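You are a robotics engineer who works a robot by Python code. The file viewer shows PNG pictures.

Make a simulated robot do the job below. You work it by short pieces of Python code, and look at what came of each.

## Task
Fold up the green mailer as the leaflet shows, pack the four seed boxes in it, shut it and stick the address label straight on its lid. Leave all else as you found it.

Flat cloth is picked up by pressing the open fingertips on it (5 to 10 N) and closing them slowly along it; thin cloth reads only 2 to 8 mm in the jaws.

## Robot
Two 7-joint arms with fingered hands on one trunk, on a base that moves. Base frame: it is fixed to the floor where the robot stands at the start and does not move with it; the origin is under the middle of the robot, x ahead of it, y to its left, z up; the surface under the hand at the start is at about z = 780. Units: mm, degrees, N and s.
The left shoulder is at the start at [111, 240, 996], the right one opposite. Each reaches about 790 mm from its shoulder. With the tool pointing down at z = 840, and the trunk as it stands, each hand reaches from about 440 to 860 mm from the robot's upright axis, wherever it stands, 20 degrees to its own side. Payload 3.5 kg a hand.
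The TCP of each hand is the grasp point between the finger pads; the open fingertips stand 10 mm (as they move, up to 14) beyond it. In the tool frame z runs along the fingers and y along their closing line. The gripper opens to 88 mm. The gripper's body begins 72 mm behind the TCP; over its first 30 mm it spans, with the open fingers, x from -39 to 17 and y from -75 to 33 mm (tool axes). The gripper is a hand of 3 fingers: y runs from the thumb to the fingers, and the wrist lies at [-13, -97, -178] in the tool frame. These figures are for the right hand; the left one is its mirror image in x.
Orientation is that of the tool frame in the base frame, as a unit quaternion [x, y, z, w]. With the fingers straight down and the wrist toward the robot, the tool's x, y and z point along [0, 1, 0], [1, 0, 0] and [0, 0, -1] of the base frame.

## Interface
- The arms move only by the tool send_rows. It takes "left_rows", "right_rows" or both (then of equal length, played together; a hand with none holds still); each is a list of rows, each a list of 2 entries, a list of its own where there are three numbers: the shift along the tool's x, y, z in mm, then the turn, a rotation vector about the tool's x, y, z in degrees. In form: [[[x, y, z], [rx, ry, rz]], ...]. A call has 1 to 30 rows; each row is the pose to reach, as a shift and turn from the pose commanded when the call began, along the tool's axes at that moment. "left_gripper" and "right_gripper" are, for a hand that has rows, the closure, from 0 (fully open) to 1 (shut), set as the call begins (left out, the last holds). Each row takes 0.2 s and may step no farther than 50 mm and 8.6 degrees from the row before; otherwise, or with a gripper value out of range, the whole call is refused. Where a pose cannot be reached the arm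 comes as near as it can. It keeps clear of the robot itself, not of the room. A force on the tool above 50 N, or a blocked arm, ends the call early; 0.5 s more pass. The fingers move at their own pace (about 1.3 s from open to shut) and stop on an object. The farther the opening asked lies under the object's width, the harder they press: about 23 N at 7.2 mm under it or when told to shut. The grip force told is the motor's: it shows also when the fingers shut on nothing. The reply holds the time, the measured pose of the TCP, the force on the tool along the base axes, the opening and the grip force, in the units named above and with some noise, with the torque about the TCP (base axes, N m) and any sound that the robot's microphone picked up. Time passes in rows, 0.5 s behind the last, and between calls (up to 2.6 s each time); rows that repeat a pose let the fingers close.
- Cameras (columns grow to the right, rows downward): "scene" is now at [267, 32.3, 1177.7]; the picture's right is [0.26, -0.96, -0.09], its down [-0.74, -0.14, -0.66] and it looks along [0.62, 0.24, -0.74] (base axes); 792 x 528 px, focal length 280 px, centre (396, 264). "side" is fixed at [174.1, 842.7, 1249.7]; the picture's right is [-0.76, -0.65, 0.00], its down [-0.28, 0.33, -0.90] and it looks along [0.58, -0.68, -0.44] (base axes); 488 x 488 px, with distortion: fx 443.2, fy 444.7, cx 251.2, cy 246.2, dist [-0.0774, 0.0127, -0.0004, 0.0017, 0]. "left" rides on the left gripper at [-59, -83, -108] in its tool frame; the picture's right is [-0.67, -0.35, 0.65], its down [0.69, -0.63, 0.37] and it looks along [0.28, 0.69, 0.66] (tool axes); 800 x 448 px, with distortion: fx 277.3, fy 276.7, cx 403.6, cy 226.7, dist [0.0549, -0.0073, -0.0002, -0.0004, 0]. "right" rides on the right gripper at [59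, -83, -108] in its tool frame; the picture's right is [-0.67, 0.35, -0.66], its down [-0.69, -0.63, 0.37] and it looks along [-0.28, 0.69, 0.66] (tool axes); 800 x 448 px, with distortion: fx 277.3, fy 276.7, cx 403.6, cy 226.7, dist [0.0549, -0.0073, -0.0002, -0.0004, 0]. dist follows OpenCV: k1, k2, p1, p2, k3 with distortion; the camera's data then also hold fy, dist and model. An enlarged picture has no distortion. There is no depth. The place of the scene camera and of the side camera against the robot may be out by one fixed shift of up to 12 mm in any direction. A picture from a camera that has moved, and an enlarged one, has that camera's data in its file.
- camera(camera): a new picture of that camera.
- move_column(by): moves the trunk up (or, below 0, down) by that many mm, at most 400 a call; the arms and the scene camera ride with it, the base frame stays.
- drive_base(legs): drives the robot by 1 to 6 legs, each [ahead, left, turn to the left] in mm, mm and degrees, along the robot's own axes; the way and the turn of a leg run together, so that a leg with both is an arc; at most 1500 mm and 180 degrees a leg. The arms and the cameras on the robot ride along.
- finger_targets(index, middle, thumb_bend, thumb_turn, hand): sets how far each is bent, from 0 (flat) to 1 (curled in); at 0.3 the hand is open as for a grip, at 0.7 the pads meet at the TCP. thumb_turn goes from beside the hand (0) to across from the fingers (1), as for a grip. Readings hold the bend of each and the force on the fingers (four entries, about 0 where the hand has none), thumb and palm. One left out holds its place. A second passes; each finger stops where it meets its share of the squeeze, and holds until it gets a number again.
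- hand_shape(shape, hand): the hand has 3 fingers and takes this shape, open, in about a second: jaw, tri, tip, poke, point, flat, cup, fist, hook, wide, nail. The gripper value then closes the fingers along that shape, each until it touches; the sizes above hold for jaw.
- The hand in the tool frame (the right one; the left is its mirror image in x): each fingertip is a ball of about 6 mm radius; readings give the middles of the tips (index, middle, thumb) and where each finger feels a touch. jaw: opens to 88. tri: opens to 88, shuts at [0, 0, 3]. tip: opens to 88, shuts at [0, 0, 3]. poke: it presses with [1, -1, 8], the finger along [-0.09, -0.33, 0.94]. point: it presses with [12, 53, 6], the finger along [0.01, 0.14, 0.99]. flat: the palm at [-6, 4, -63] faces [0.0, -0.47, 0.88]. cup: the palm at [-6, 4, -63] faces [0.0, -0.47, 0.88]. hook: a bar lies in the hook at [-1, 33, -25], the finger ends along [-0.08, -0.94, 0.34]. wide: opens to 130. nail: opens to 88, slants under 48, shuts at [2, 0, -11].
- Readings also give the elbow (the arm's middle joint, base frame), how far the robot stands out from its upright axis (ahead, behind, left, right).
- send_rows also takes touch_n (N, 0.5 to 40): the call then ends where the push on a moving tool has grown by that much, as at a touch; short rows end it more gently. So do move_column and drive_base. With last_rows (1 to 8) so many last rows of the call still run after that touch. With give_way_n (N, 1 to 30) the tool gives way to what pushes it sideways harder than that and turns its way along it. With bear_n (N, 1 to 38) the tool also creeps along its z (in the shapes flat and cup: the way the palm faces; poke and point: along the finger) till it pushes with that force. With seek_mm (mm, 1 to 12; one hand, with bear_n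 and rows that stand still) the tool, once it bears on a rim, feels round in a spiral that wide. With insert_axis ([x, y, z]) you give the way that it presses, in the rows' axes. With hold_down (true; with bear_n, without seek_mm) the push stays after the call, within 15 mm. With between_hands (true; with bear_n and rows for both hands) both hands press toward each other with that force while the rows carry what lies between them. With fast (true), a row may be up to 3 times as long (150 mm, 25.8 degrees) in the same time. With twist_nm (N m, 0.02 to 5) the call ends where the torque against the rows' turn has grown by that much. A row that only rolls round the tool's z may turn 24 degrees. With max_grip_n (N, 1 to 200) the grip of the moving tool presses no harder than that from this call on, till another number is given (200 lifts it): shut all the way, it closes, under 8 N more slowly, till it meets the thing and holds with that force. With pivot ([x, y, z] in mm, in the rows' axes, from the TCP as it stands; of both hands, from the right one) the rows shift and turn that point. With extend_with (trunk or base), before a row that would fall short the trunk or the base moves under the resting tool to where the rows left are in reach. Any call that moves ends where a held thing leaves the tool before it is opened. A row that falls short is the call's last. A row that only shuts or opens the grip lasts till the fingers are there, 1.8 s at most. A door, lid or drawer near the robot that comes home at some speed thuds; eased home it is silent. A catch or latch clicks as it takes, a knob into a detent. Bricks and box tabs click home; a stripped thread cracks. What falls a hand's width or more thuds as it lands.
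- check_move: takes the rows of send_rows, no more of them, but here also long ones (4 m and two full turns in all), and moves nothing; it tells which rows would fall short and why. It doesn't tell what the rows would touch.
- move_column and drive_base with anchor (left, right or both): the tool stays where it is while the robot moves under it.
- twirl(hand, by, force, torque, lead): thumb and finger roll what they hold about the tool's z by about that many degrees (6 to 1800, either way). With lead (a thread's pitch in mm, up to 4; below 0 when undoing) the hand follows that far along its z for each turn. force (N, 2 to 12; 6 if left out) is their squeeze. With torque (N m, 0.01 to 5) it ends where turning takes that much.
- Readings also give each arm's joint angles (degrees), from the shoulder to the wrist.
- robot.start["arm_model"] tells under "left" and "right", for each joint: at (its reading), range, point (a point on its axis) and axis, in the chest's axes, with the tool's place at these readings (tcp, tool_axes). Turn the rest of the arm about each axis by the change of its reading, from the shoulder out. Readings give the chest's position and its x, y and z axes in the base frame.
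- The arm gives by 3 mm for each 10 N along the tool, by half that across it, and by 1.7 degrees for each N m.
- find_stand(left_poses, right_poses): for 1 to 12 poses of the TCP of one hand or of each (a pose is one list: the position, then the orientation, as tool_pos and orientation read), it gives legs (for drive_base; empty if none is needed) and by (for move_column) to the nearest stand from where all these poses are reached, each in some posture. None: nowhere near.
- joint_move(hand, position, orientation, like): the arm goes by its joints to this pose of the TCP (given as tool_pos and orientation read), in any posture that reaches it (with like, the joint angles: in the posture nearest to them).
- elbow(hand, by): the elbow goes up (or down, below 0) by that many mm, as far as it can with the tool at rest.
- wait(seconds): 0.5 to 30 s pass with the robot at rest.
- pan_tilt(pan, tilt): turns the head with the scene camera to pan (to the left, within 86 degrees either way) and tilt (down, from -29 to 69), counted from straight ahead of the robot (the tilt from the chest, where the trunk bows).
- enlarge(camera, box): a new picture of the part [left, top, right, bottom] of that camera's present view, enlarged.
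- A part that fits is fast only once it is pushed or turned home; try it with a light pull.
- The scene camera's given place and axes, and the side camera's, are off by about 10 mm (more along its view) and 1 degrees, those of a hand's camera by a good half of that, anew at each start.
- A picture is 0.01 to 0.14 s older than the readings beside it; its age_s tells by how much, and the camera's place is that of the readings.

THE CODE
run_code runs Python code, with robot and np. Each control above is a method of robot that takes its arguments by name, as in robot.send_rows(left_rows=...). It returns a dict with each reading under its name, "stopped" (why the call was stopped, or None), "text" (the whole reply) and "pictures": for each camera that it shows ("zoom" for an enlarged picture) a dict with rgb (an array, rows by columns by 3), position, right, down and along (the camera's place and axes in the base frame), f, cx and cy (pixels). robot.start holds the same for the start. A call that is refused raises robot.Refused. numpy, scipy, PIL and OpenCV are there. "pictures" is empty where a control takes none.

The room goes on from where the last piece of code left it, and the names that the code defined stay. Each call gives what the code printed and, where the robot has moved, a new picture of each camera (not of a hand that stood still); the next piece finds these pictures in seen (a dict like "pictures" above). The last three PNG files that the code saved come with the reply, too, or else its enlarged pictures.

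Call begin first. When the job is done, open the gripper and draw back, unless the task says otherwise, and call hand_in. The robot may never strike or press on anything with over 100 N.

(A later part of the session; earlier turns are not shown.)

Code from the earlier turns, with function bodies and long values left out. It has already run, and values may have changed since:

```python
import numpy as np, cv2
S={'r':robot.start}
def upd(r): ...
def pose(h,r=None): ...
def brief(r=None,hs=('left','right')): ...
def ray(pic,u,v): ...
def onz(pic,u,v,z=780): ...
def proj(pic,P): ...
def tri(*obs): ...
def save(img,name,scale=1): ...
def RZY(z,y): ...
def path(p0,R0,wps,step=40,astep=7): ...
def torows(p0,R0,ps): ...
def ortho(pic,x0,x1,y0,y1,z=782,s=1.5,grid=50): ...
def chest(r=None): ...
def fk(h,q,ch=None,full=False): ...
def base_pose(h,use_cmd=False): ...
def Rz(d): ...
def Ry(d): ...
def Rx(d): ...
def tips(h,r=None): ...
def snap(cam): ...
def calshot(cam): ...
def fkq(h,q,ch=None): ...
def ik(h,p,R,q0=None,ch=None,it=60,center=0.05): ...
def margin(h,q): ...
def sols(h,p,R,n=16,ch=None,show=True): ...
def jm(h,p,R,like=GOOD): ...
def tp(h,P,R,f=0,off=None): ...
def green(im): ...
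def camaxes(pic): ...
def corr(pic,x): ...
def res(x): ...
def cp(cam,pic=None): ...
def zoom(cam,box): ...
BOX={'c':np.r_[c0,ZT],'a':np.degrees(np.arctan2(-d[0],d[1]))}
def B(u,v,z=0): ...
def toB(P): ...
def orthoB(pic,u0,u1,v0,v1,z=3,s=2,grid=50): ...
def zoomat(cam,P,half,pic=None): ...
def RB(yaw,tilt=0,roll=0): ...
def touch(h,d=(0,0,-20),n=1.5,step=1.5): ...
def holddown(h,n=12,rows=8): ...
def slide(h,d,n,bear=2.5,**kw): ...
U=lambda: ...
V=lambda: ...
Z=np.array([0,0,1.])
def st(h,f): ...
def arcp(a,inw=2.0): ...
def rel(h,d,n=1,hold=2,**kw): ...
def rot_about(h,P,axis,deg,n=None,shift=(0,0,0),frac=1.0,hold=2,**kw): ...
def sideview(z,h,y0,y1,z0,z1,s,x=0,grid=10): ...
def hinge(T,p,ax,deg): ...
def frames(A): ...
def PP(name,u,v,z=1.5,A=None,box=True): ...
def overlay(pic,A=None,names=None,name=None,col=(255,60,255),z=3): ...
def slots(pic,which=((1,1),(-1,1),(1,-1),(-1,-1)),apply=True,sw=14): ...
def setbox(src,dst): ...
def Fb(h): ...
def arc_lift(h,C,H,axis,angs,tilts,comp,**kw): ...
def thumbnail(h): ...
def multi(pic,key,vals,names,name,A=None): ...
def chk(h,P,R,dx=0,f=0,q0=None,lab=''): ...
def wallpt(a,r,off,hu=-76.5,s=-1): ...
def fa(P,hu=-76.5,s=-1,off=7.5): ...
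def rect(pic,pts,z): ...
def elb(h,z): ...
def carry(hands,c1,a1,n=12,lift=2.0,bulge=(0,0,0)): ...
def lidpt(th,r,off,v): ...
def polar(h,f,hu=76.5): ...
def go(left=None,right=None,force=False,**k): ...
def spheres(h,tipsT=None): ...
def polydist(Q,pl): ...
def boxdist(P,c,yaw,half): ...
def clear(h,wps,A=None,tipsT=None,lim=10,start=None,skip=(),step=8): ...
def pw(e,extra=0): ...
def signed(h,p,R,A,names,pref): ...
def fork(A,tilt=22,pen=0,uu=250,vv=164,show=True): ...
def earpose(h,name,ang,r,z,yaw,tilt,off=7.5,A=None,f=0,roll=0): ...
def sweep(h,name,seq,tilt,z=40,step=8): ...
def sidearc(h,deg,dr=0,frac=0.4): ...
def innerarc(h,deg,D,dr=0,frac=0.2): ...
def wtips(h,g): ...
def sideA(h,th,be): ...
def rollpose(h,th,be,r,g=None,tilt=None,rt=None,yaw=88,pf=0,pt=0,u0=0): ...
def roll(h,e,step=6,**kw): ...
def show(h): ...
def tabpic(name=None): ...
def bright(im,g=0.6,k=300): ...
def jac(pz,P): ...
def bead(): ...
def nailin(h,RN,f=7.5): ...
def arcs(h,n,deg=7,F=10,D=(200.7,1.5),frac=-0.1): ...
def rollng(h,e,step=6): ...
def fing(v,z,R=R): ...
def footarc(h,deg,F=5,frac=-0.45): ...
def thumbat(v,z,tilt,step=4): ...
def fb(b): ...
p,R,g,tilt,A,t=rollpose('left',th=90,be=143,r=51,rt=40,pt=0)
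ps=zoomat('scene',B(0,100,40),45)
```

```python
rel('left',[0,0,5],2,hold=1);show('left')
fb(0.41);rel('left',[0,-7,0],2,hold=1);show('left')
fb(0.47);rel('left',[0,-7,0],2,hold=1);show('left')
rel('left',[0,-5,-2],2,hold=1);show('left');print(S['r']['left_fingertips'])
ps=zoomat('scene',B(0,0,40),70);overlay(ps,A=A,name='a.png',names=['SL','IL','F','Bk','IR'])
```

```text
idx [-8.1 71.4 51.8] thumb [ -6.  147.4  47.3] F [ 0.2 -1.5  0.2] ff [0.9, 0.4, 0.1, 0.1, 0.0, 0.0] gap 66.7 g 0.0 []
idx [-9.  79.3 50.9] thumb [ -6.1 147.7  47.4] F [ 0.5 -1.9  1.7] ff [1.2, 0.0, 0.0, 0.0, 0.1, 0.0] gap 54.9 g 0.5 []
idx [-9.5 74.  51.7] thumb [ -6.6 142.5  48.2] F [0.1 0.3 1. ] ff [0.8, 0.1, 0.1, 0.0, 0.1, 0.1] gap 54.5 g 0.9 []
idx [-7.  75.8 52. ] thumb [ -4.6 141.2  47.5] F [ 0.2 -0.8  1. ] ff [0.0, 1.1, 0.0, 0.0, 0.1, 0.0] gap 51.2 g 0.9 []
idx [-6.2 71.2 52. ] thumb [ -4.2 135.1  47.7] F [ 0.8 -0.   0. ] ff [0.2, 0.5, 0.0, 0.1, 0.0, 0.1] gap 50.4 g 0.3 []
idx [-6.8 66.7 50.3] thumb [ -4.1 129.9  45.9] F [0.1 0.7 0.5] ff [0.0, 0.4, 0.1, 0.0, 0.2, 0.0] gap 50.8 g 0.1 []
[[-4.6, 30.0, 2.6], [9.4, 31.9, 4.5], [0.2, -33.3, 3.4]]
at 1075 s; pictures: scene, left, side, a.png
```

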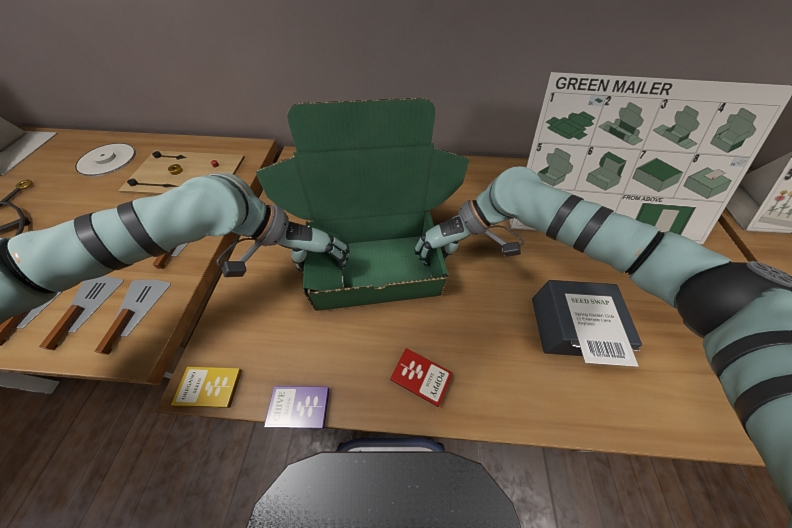

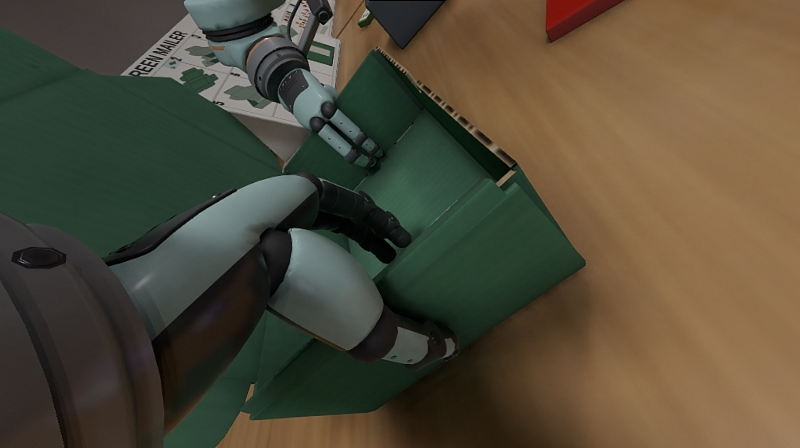

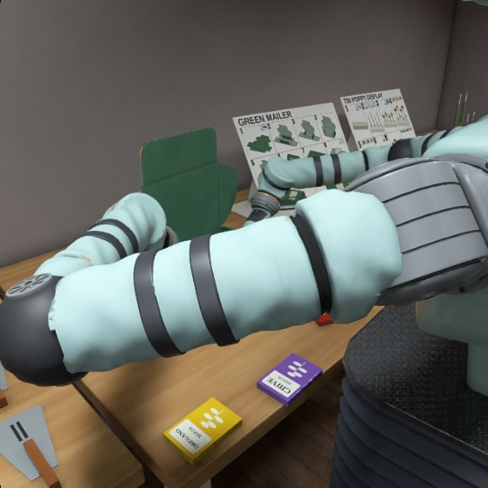

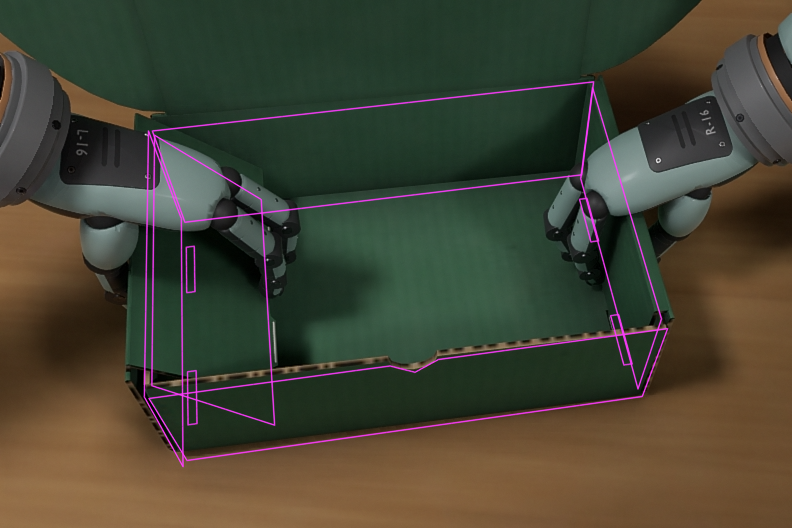

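```python
BOX['c']=B(3.5,-1.5,0);BOX['a']-=0.6
for e in [dict(th=90,be=132,r=54,rt=44,pt=0.5),dict(th=90,be=143,r=53,rt=38,pt=1),dict(th=90,be=153,r=52,rt=31,pt=1),dict(th=90,be=161,r=52,rt=26,pt=1)]:
    A=roll('left',e,step=4);print('   ',S['r']['left_fingertips'])
    if abs(Fb('left')[1])>8: break
ps=zoomat('scene',B(0,100,30),40);overlay(ps,A=A,name='a.png',names=['SL','IL'])
pr=zoomat('right',B(0,105,20),60);save(bright(pr['rgb']),'b.png')
```

```text
th 90 be 132 g 0.64 idx [-7.1 73.6 50.3] thumb [ -6.1 129.   44.7] F [-0.5  2.   1.5] ff [1.0, 0.0, 0.0, 0.1, 2.7, 0.0] None
    [[-4.5, 26.0, 2.7], [8.8, 28.2, 2.6], [-1.4, -29.6, 3.2]]
th 90 be 143 g 0.7 idx [-7.6 80.  43.5] thumb [ -4.4 127.7  39.9] F [-0.3  1.3  2.2] ff [0.7, 0.4, 0.0, 0.1, 2.0, 0.1] None
    [[-5.3, 20.8, 2.5], [8.8, 23.0, 2.6], [-0.2, -26.8, 3.4]]
th 90 be 153 g 0.76 idx [-6.9 87.  39.3] thumb [ -3.5 127.5  36.4] F [-0.8  2.6  2.2] ff [0.9, 0.3, 0.0, 0.0, 2.9, 0.0] None
    [[-4.9, 18.0, 2.6], [9.0, 18.8, 3.2], [-0.2, -22.5, 1.4]]
th 90 be 161 g 0.81 idx [-6.6 96.6 32. ] thumb [ -2.4 127.8  29.2] F [0.3 1.9 4.6] ff [2.5, 0.9, 0.0, 0.0, 6.3, 0.1] None
    [[-4.9, 13.2, 3.3], [9.2, 16.1, 2.1], [0.4, -17.9, 2.0]]
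at 1080 s; pictures: scene, left, side, a.png, b.png
```

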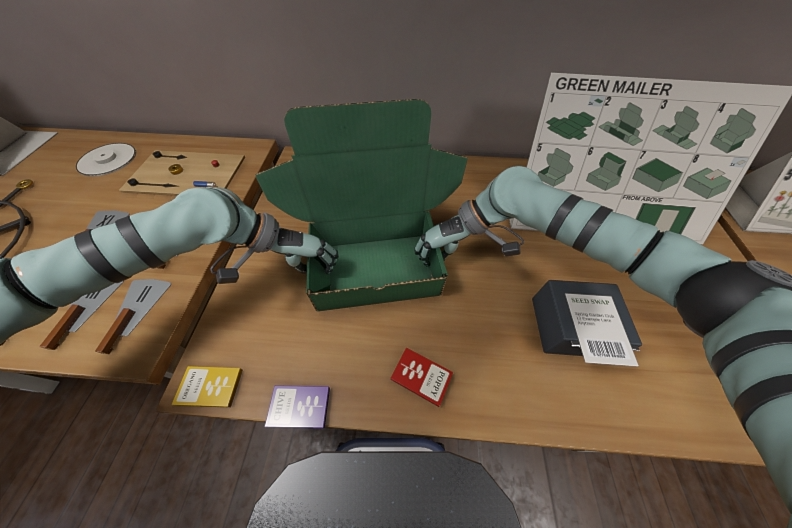

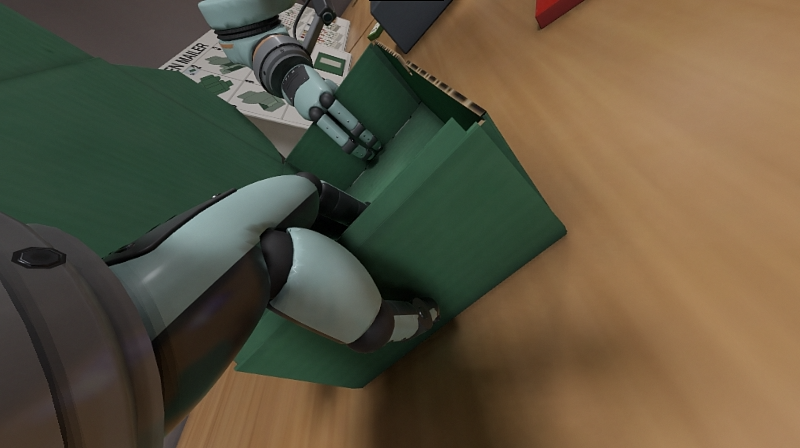

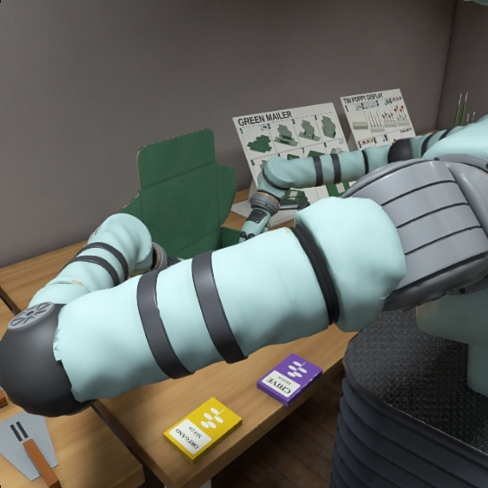

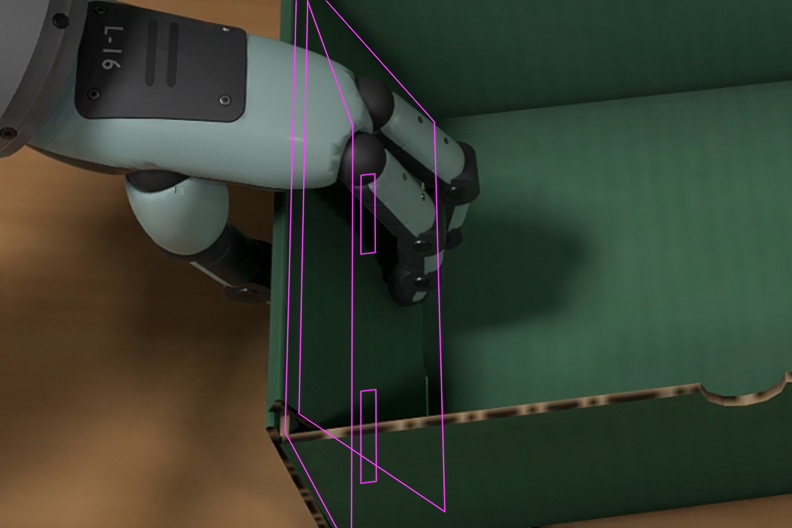

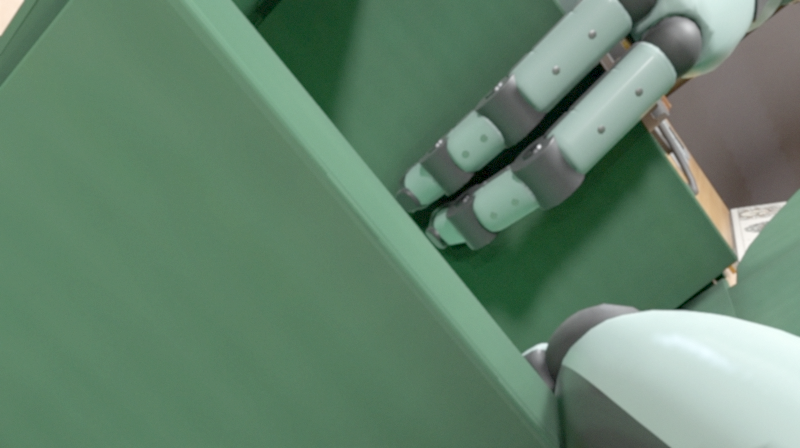

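```python
rel('right',[0,0,3],1,hold=3,right_gripper=0.78);show('right')
rel('right',[0,2,30],4);rel('right',[0,0,60],4)
go(right=[(B(15,-30,115),RB(88,5))],step=20,quiet=True);show('left')
pr=zoomat('right',B(-20,108,10),45);save(bright(pr['rgb']),'b.png');jac(pr,(-40,112,4))
```

```text
idx [ -6.7 -91.2  15.4] thumb [  -2.4 -134.5    8.4] F [-0.2  2.3  3.9] ff [0.0, 0.1, 0.1, 0.1, 0.4, 5.1] gap 31.2 g 0.0 []
idx [-9.  92.9 29.8] thumb [ -5.1 128.9  24.5] F [ 0.5 -0.1  1.2] ff [0.7, 0.6, 0.0, 0.1, 1.5, 0.0] gap 22.3 g 0.4 []
at [324.1 167.6] du [3.4 3.2] dv [ 2.  -2.2] dz [ 2.4 -2.4]
at 1086 s; pictures: scene, right, side, b.png
```

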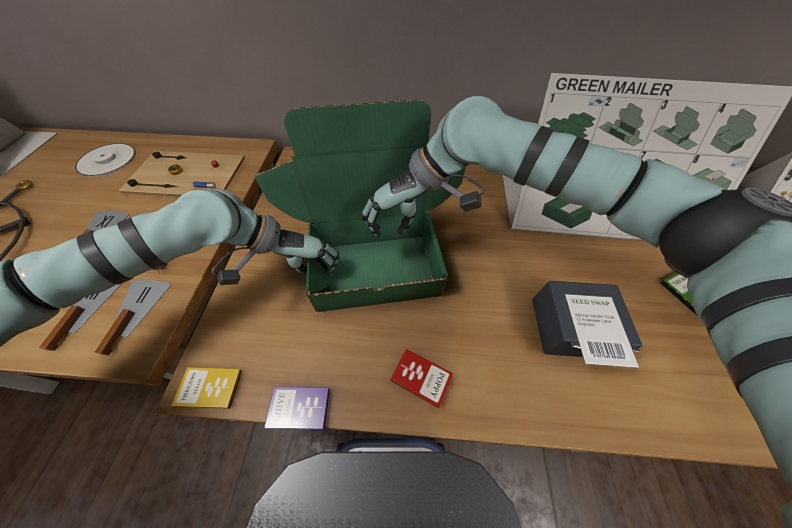

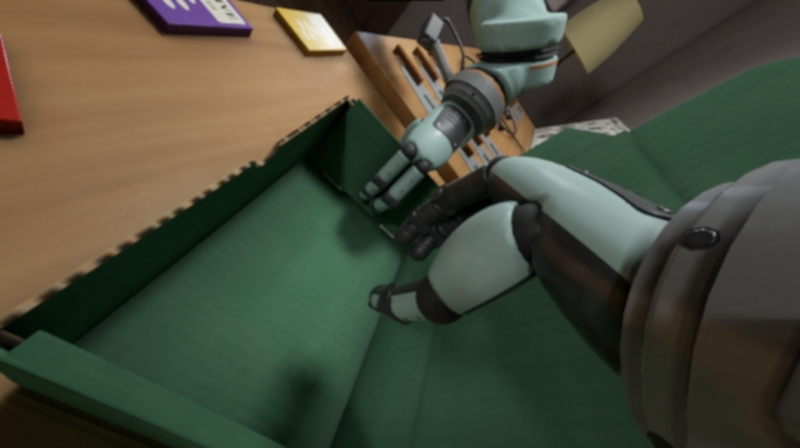

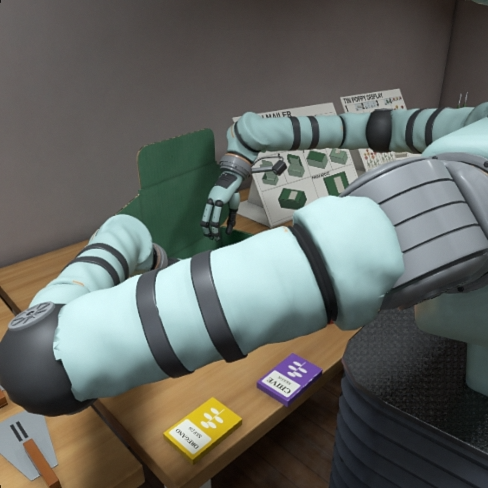

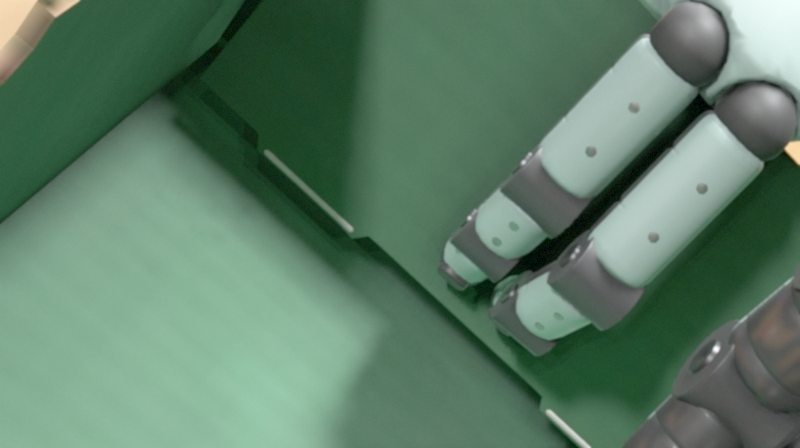

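```python
rel('right',[-10,0,0],2,hold=0)
def tabL():
    pr=zoomat('right',B(-35,112,6),24);return bright(pr['rgb'])
t=wtips('left',0.86)
go(left=[tp('left',B(-3,128.5,21),RB(-88,12),off=t[2])],left_gripper=0.86,step=3,astep=2,hold=2,quiet=True);show('left');print(S['r']['left_fingertips'])
go(left=[tp('left',B(-3,128.5,17),RB(-88,15),off=S['r']['left_fingertips'][2])],step=3,astep=2,hold=2,quiet=True);show('left');print(S['r']['left_touch'])
for i in range(5):
    if Fb('left')[2]>9: break
    rel('left',[0,0,-2.5],2);show('left')
print(S['r']['left_touch'],toB(pose('left')[0]))
save(tabL(),'a.png')
```

```text
idx [-5.8 98.6 27.4] thumb [ -2.  128.4  22.7] F [-0.3 -0.6  2.4] ff [3.5, 2.4, 0.1, 0.0, 5.6, 0.1] gap 18.8 g 4.1 []
[[-4.9, 14.6, 3.3], [9.2, 13.7, 3.4], [-0.2, -15.4, 1.9]]
idx [ -6.9 100.6  24.1] thumb [ -3.1 129.1  17.1] F [-0.8  0.4  2.4] ff [2.3, 1.9, 0.0, 0.0, 4.3, 0.5] gap 18.8 g 3.1 []
[[-5.8, 7.7, 2.6], [9.8, 9.3, 1.6], [-0.8, -12.2, 3.1]]
idx [-5.9 99.  21.7] thumb [ -2.7 130.2  15.3] F [-0.7 -0.   3.8] ff [0.9, 0.7, 0.0, 0.1, 1.4, 2.2] gap 16.9 g 0.5 []
idx [-6.8 99.4 22.5] thumb [ -3.7 130.2  15.3] F [-0.5 -0.3  8.4] ff [0.7, 0.8, 0.0, 0.0, 1.8, 6.9] gap 17.7 g 0.3 []
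idx [-6.1 98.2 20.3] thumb [ -2.5 129.9  11.6] F [-1.5  0.1 10.9] ff [0.5, 0.7, 0.0, 0.0, 2.6, 8.7] gap 18.2 g 0.8 []
[[-5.8, 8.1, 2.4], [8.7, 8.6, 2.6], [-0.3, -13.4, 4.7]] [ -2.1 112.7  19.8]
at 1093 s; pictures: scene, right, left, side, a.png
```

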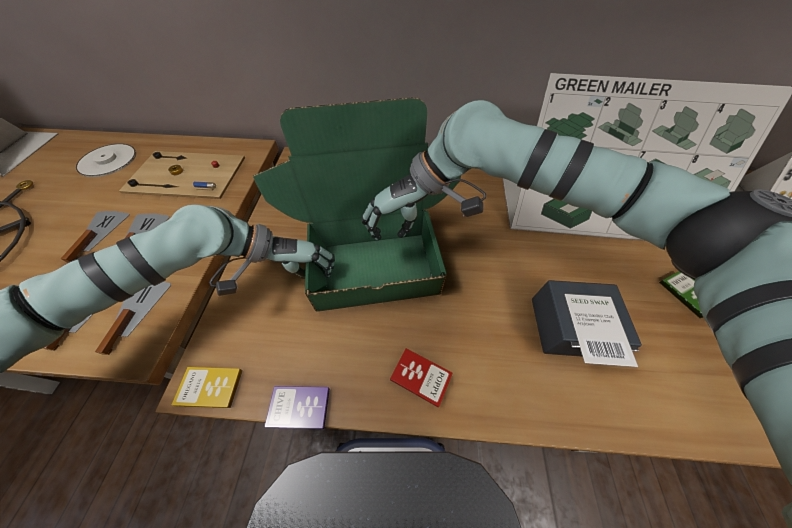

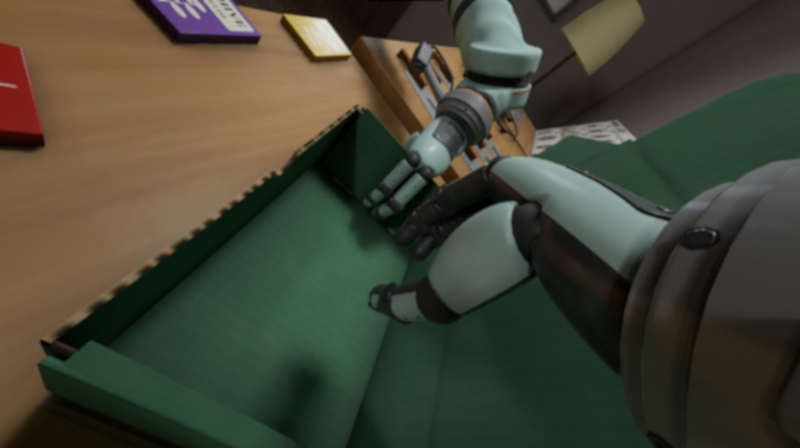

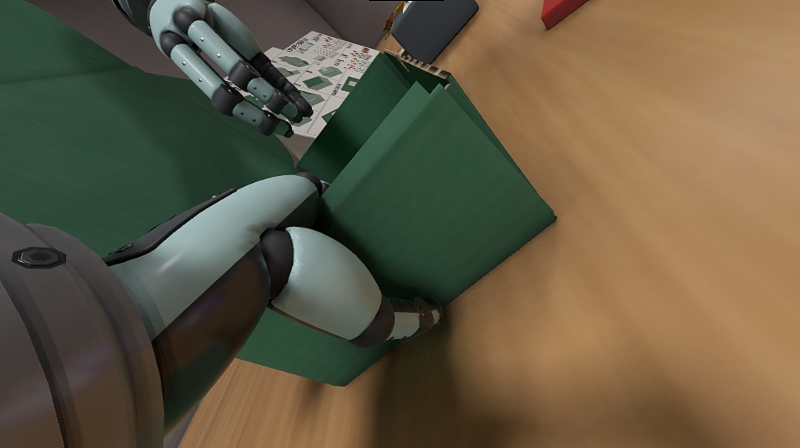

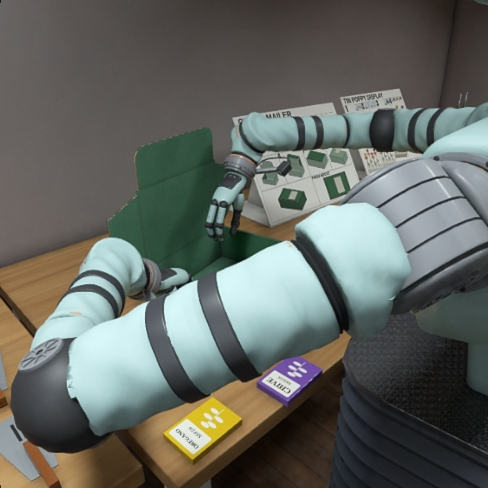

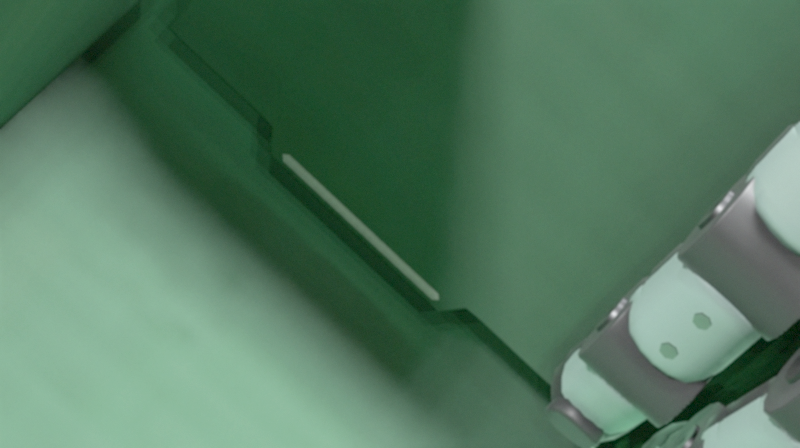

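```python
ims=[]
for d,mg in (([0,2,0],7.5),([0,1.5,0],14),([0,1,0],23),([0,0,-3],23)):
    rel('left',d,2,hold=5,left_gripper=1.0,max_grip_n=mg);show('left');ims.append(cv2.resize(tabL(),None,fx=.6,fy=.6))
    if 'click' in S['r']['text']: break
while len(ims)<4: ims.append(ims[-1]*0)
save(np.vstack([np.hstack(ims[:2]),np.hstack(ims[2:])]),'a.png');print(S['r']['left_touch'])
```

```text
idx [ -7.2 105.5  18.5] thumb [ -3.2 129.7  13.1] F [-0.8  1.2  6.2] ff [2.7, 1.0, 0.0, 0.0, 6.3, 6.5] gap 16.4 g 8.1 []
idx [ -6.3 110.7  16.1] thumb [ -1.5 130.2  10.8] F [0.  3.2 7.2] ff [5.3, 1.9, 0.0, 0.1, 11.8, 6.1] gap 11.5 g 13.7 []
idx [ -6.2 112.6  15.6] thumb [ -1.8 127.6  13.1] F [-1.5  1.5  3.2] ff [12.1, 6.5, 0.0, 0.1, 19.7, 2.2] gap 6.9 g 22.5 []
idx [ -8.6 113.9  16.5] thumb [ -2.6 128.1  12.4] F [2.4 1.4 8.8] ff [12.9, 6.5, 0.0, 0.0, 20.8, 2.8] gap 6.7 g 22.8 []
[[-8.3, 2.0, 2.1], [10.4, 2.7, 2.3], [-1.0, -7.3, 1.9]]
at 1099 s; pictures: scene, left, side, a.png
```

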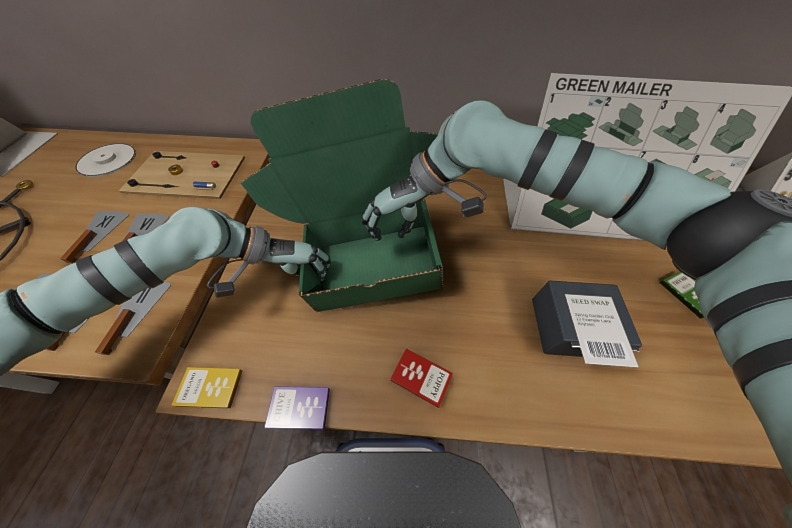

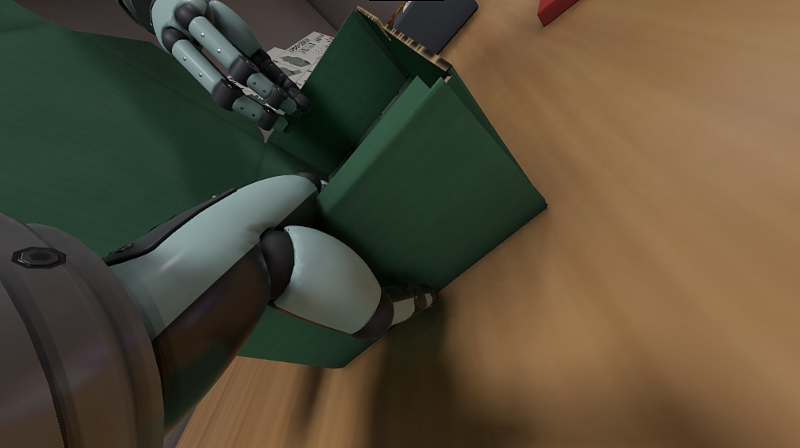

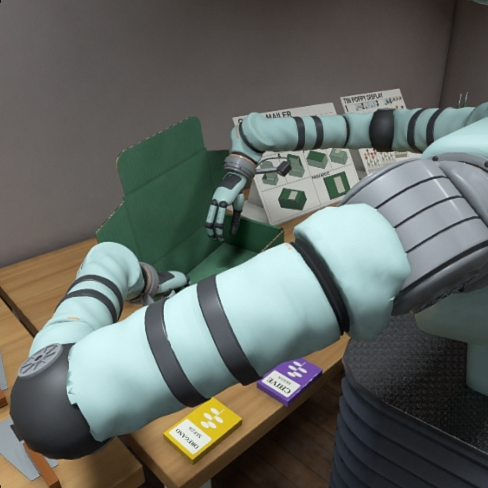

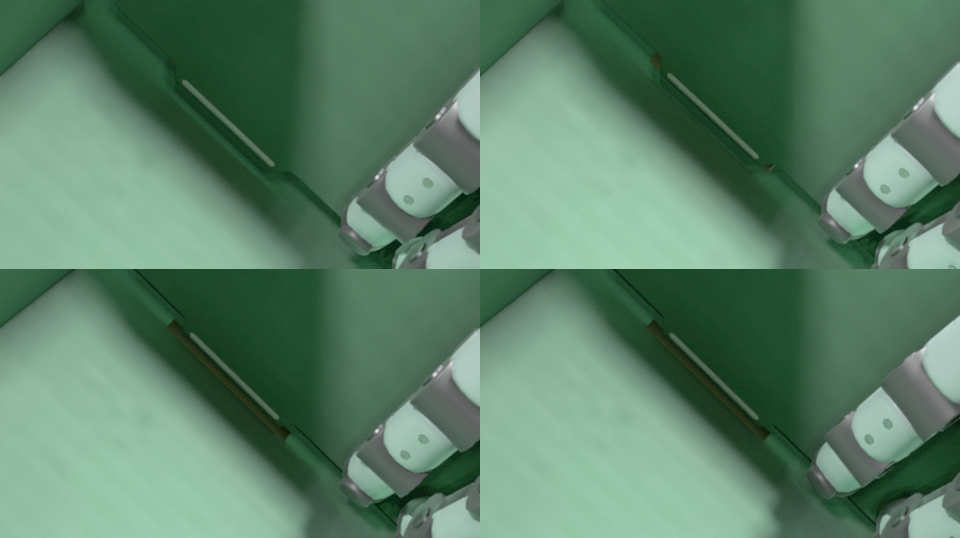

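```python
rel('left',[0,-1,2],2,hold=6,left_gripper=0.88,max_grip_n=10);show('left')
go(right=[(None,None)],right_gripper=1.0,max_grip_n=10,hold=5,quiet=True)
ps=zoomat('scene',B(0,0,40),70);overlay(ps,A=sideA('left',90,175),name='a.png',names=['SL','F','Bk','IR'])
Rh=RB(84,8);w=[(B(-5,-25,60),Rh),(B(-5,-25,20),Rh,10)]
clear('right',w+[(B(-5,-25,12),Rh)],A=sideA('left',90,175),lim=20)
```

```text
idx [ -7.8 109.6  14.7] thumb [ -3.7 129.2  10.5] F [-1.2  0.3  4.4] ff [1.5, 0.2, 0.0, 0.1, 3.1, 4.3] gap 14.4 g 2.8 []
  clear right {'Tuck': (19.5, 'wrist', '1/13'), 'floor': (0.0, 'mid3', '13/13'), 'table': (3.0, 'mid3', '13/13'), 'F': (10.5, 'cam', '13/13'), 'SR': (9.8, 'cam', '13/13'), 'TR': (10.1, 'cam', '13/13'), 'IR': (11.2, 'cam', '13/13'), 'FR': (12.4, 'cam', '13/13')}
at 1104 s; pictures: scene, right, left, side, a.png
```

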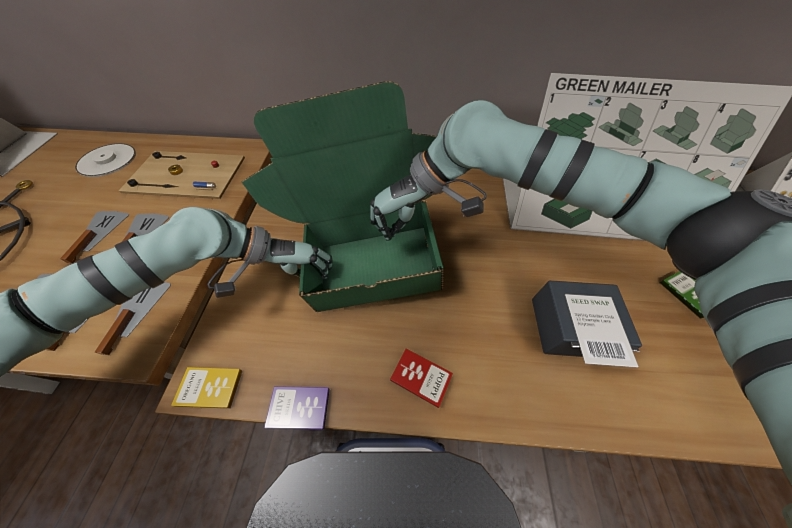

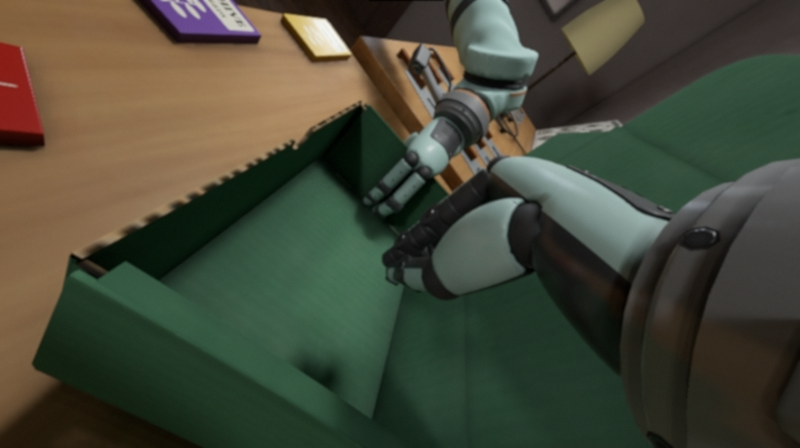

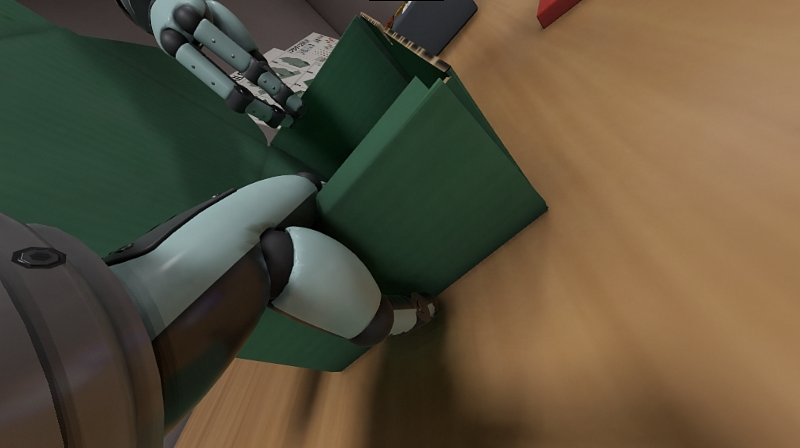

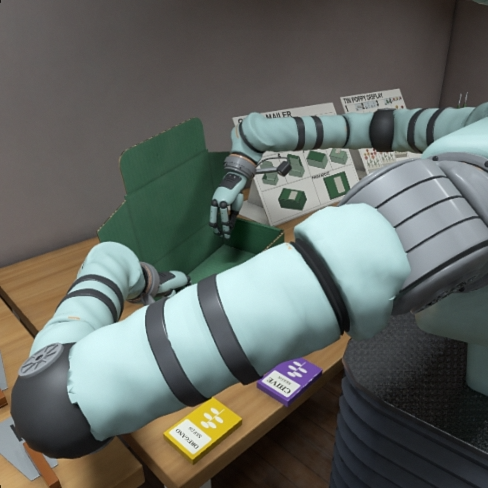

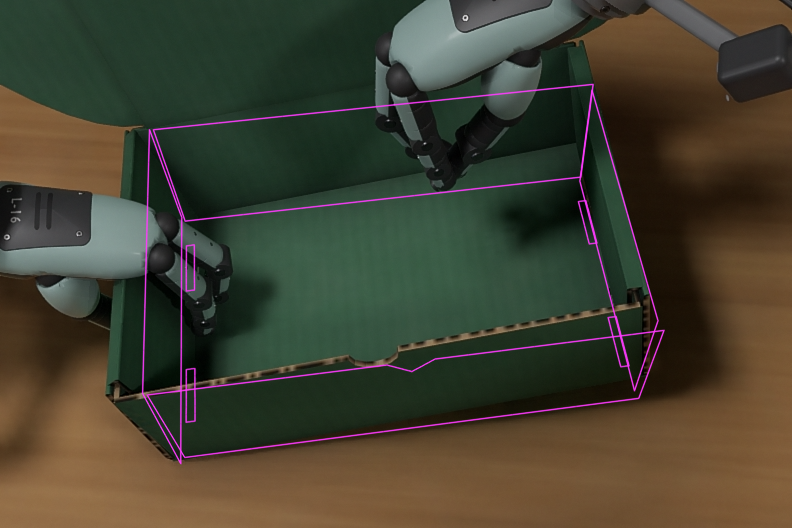

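```python
rot_about('left',tips('left')[2],U(),6,n=4,shift=Z*2);show('left')
ps=zoomat('scene',B(0,0,40),70);overlay(ps,A=sideA('left',90,175),name='a.png',names=['SL','F','Bk','IR'])
for u,v,yaw,tilt in [(0,-15,86,0),(0,-25,86,0),(-5,-15,86,3),(0,-25,80,0)]:
    ww=(B(u,v,12),RB(yaw,tilt));clear('right',[ww],start=ww,A=sideA('left',90,175),lim=25,skip=('floor',))
```

```text
idx [ -6.4 101.5  16.1] thumb [ -2.8 130.8  10.8] F [-0.5 -0.9  2.6] ff [0.0, 0.6, 0.1, 0.0, 1.2, 1.9] gap 15.1 g 0.1 []
  clear right {'Lid': (19.5, 'wrist', '1/1'), 'DR': (19.5, 'wrist', '1/1'), 'table': (2.9, 'idx3', '1/1')}
  clear right {'Lid': (20.0, 'wrist', '1/1'), 'DR': (19.5, 'wrist', '1/1'), 'SR': (24.4, 'cam', '1/1'), 'TR': (23.6, 'cam', '1/1'), 'IR': (23.6, 'cam', '1/1'), 'table': (2.9, 'idx3', '1/1')}
  clear right {'F': (19.2, 'cam', '1/1'), 'FR': (21.8, 'cam', '1/1'), 'SR': (20.6, 'cam', '1/1'), 'TR': (19.1, 'cam', '1/1'), 'IR': (19.1, 'cam', '1/1'), 'table': (2.9, 'idx3', '1/1')}
  clear right {'F': (23.7, 'cam', '1/1'), 'TR': (24.7, 'cam', '1/1'), 'IR': (24.7, 'cam', '1/1'), 'table': (2.9, 'idx3', '1/1')}
at 1105 s; pictures: scene, side, a.png
```

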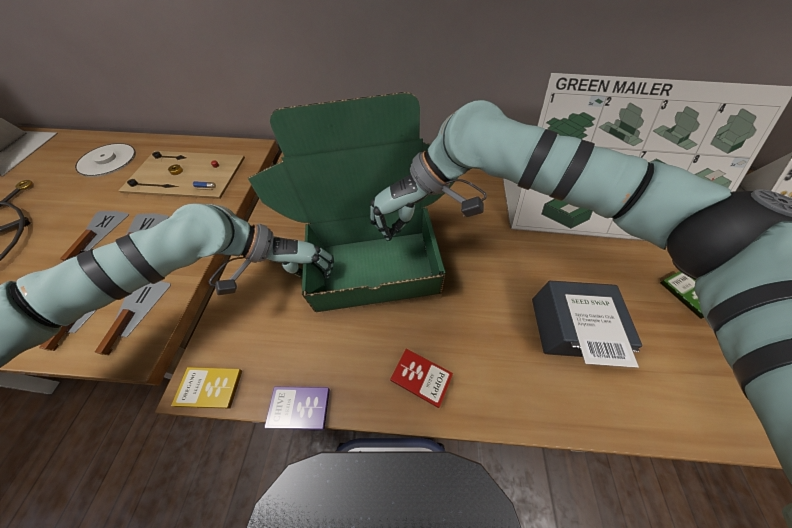

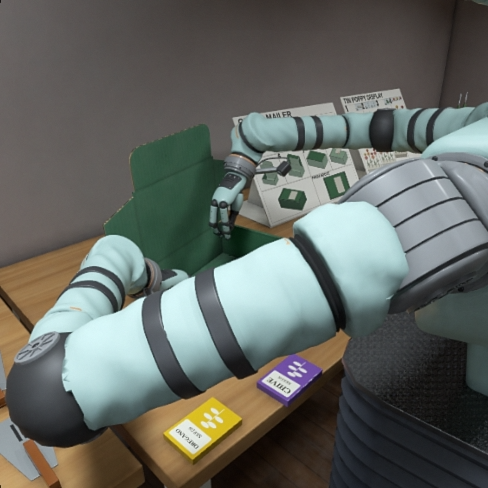

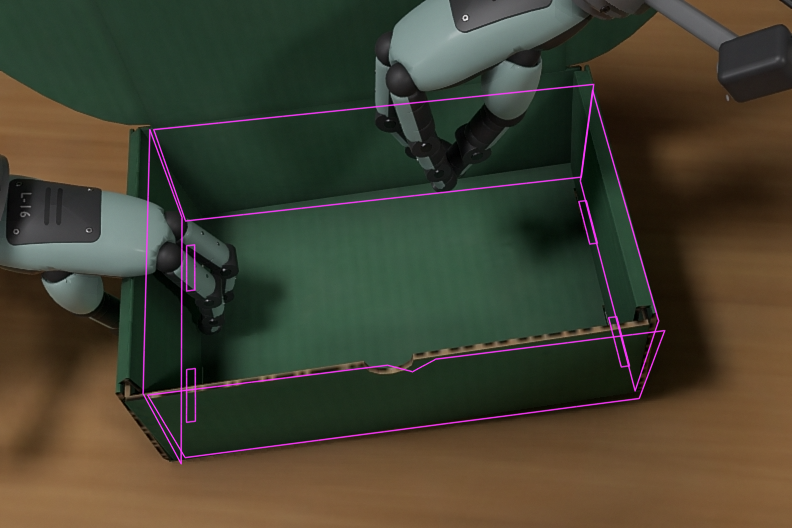

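```python
Rh=RB(82,1)
go(right=[(B(0,-18,70),Rh),(B(0,-18,32),Rh,10)],step=15,touch_n=4,quiet=True)
touch('right',(0,0,-28),4);show('right');show('left')
holddown('right',14);show('right');show('left')
ps=zoomat('scene',B(0,0,40),70);overlay(ps,A=sideA('left',90,175),name='a.png',names=['SL','F','Bk','IR'])
save(tabL(),'b.png');print(S['r']['right_elbow'])
```

```text
t 1112.9 stopped: stopped in row 16 (right hand): the force on the tool changed by as much as was asked; the commanded pose now lies on the row's line, as far along as the tool got
  right p [704.8, 290.0, 791.6] z [0.0, 0.02, -1.0] y [-0.0, 1.0, 0.02] F [0.6, -0.5, 2.7] gap 0.1 g 9.8 ff [0.1, 0.0, 0.0, 0.0, 0.0, 0.0]
    right off target [-0.6  1.2  7.8] 0.2 deg; joints [74.9, 36.1, -70.4, 82.3, 111.8, -58.4, -24.2]
idx [ -6.2 -16.1   9.5] thumb [  0.3 -21.1  11.1] F [ 0.5 -0.6  2.7] ff [0.1, 0.0, 0.0, 0.0, 0.0, 0.0] gap 0.1 g 9.8 []
idx [ -5.6 101.8  15.9] thumb [ -2.7 129.1  12.5] F [ 0.2 -1.2  2.2] ff [0.3, 1.0, 0.1, 0.0, 4.6, 5.9] gap 15.6 g 0.0 []
t 1115.0 stopped: None
  right p [704.8, 290.3, 791.3] z [0.0, 0.02, -1.0] y [-0.0, 1.0, 0.02] F [-0.9, -0.3, 15.5] gap 0.1 g 9.3 ff [16.0, 0.0, 0.1, 0.0, 0.0, 0.1]
idx [ -6.1 -15.8   9.2] thumb [  0.3 -20.8  10.8] F [-0.9 -0.2 15.5] ff [16.0, 0.0, 0.1, 0.0, 0.0, 0.1] gap 0.1 g 9.3 []
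idx [ -6.1 102.3  16.2] thumb [ -3.1 129.6  12.8] F [ 1.2 -0.6  1.8] ff [0.2, 1.0, 0.0, 0.0, 6.8, 6.0] gap 14.4 g 0.0 []
[549.6, -44.5, 1019.0]
at 1115 s; pictures: scene, right, side, a.png, b.png
```

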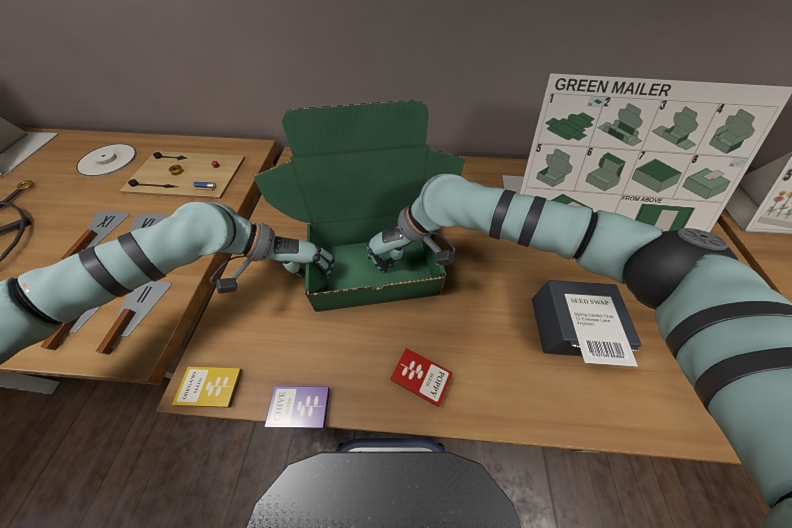

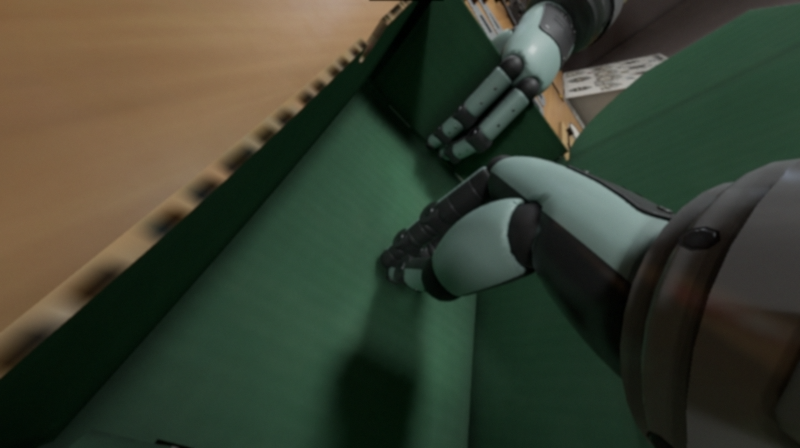

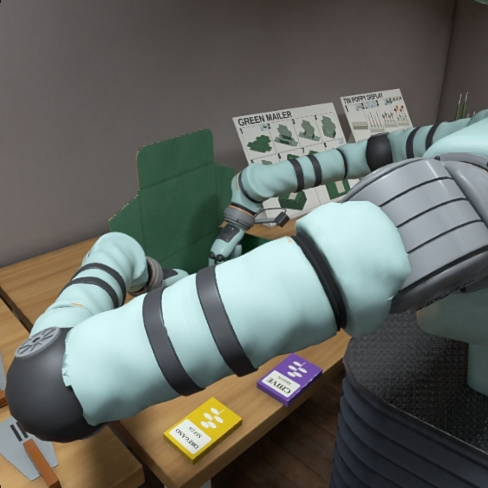

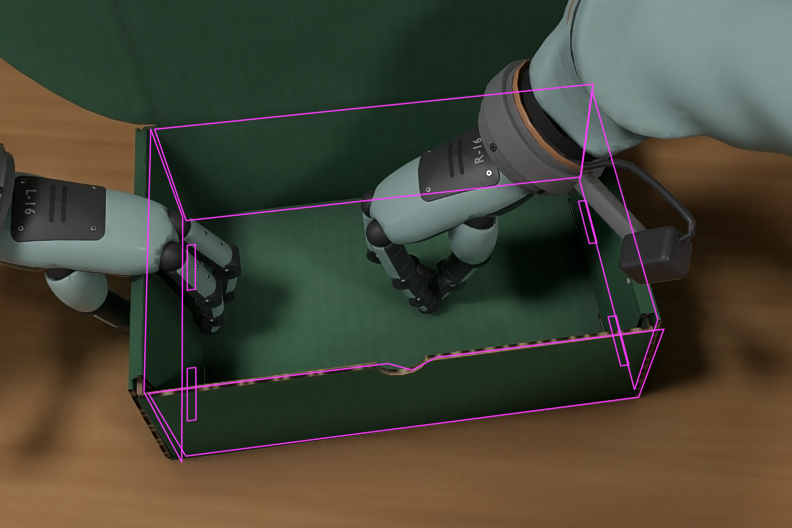

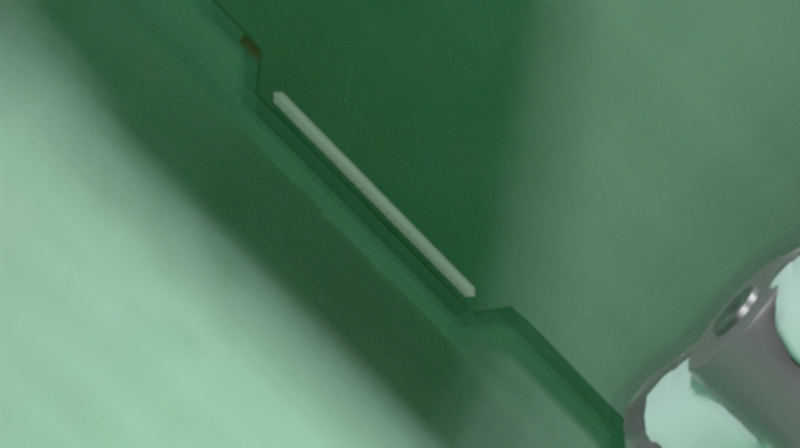

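```python
rot_about('left',tips('left')[2],U(),-5,n=4,shift=Z*1+V()*1);show('left')
for i in range(6):
    if Fb('left')[2]>13 or toB(tips('left'))[2,2]<9: break
    rel('left',[0,0,-2],2);show('left')
ims=[]
for d,mg in (([0,0.5,0],7.5),([0,0.7,0],12),([0,0.7,0],17),([0,0.5,0],22)):
    rel('left',d,2,hold=5,left_gripper=1.0,max_grip_n=mg);show('left');ims.append(cv2.resize(tabL(),None,fx=.6,fy=.6))
    if 'click' in S['r']['text']: break
while len(ims)<4: ims.append(ims[-1]*0)
save(np.vstack([np.hstack(ims[:2]),np.hstack(ims[2:])]),'a.png');print(S['r']['left_touch']);show('right')
```

```text
idx [ -6.3 104.7  20.4] thumb [ -2.8 130.3  14. ] F [-0.9  1.8  0. ] ff [1.0, 0.7, 0.0, 0.0, 4.8, 2.7] gap 17.0 g 0.1 []
idx [ -5.1 104.   19.9] thumb [ -2.4 129.8  12.5] F [-1.2  1.9  2.6] ff [1.1, 0.7, 0.0, 0.1, 5.2, 2.6] gap 14.3 g 0.1 []
idx [ -8.4 103.9  18.7] thumb [ -3.  131.1  12.8] F [-1.7  1.5  6.9] ff [1.6, 0.8, 0.0, 0.0, 4.7, 6.2] gap 15.3 g 0.1 []
idx [ -6.4 104.3  19.2] thumb [ -2.9 130.9  12.7] F [-2.1  2.3  9.1] ff [1.5, 0.2, 0.1, 0.0, 4.5, 7.2] gap 16.5 g 0.0 []
idx [ -7.2 105.4  19.4] thumb [ -3.  130.1  10.8] F [-1.4  3.9 14.1] ff [1.6, 0.4, 0.0, 0.0, 5.2, 10.7] gap 15.7 g 0.0 []
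idx [ -7.4 107.9  18.9] thumb [ -3.4 131.2  12. ] F [-0.2  0.9 13. ] ff [2.7, 0.3, 0.1, 0.0, 7.1, 14.0] gap 15.2 g 7.0 []
idx [ -8.8 111.5  19.4] thumb [ -4.1 129.1  12.3] F [ 1.4  0.4 13.8] ff [5.4, 0.3, 0.0, 0.0, 10.7, 16.6] gap 13.0 g 11.7 []
idx [ -6.9 112.6  18.4] thumb [ -4.2 129.6  12.3] F [ 0.7 -0.7 13.9] ff [9.4, 2.4, 0.0, 0.0, 15.9, 16.4] gap 10.3 g 17.2 []
idx [ -7.1 113.5  16.8] thumb [ -3.9 130.3  12.4] F [ 0.1 -3.6 13.1] ff [13.7, 4.2, 0.0, 0.0, 20.2, 15.1] gap 8.9 g 22.0 []
[[-8.4, 19.1, -61.3], [9.8, 3.6, 0.1], [0.5, -6.8, 3.7]]
idx [ -6.6 -16.3   9.3] thumb [  0.3 -20.8  10.8] F [ 0.2  2.2 13.8] ff [15.0, 0.0, 0.1, 0.0, 0.0, 0.0] gap 0.1 g 9.8 []
at 1127 s; pictures: scene, left, side, a.png
```

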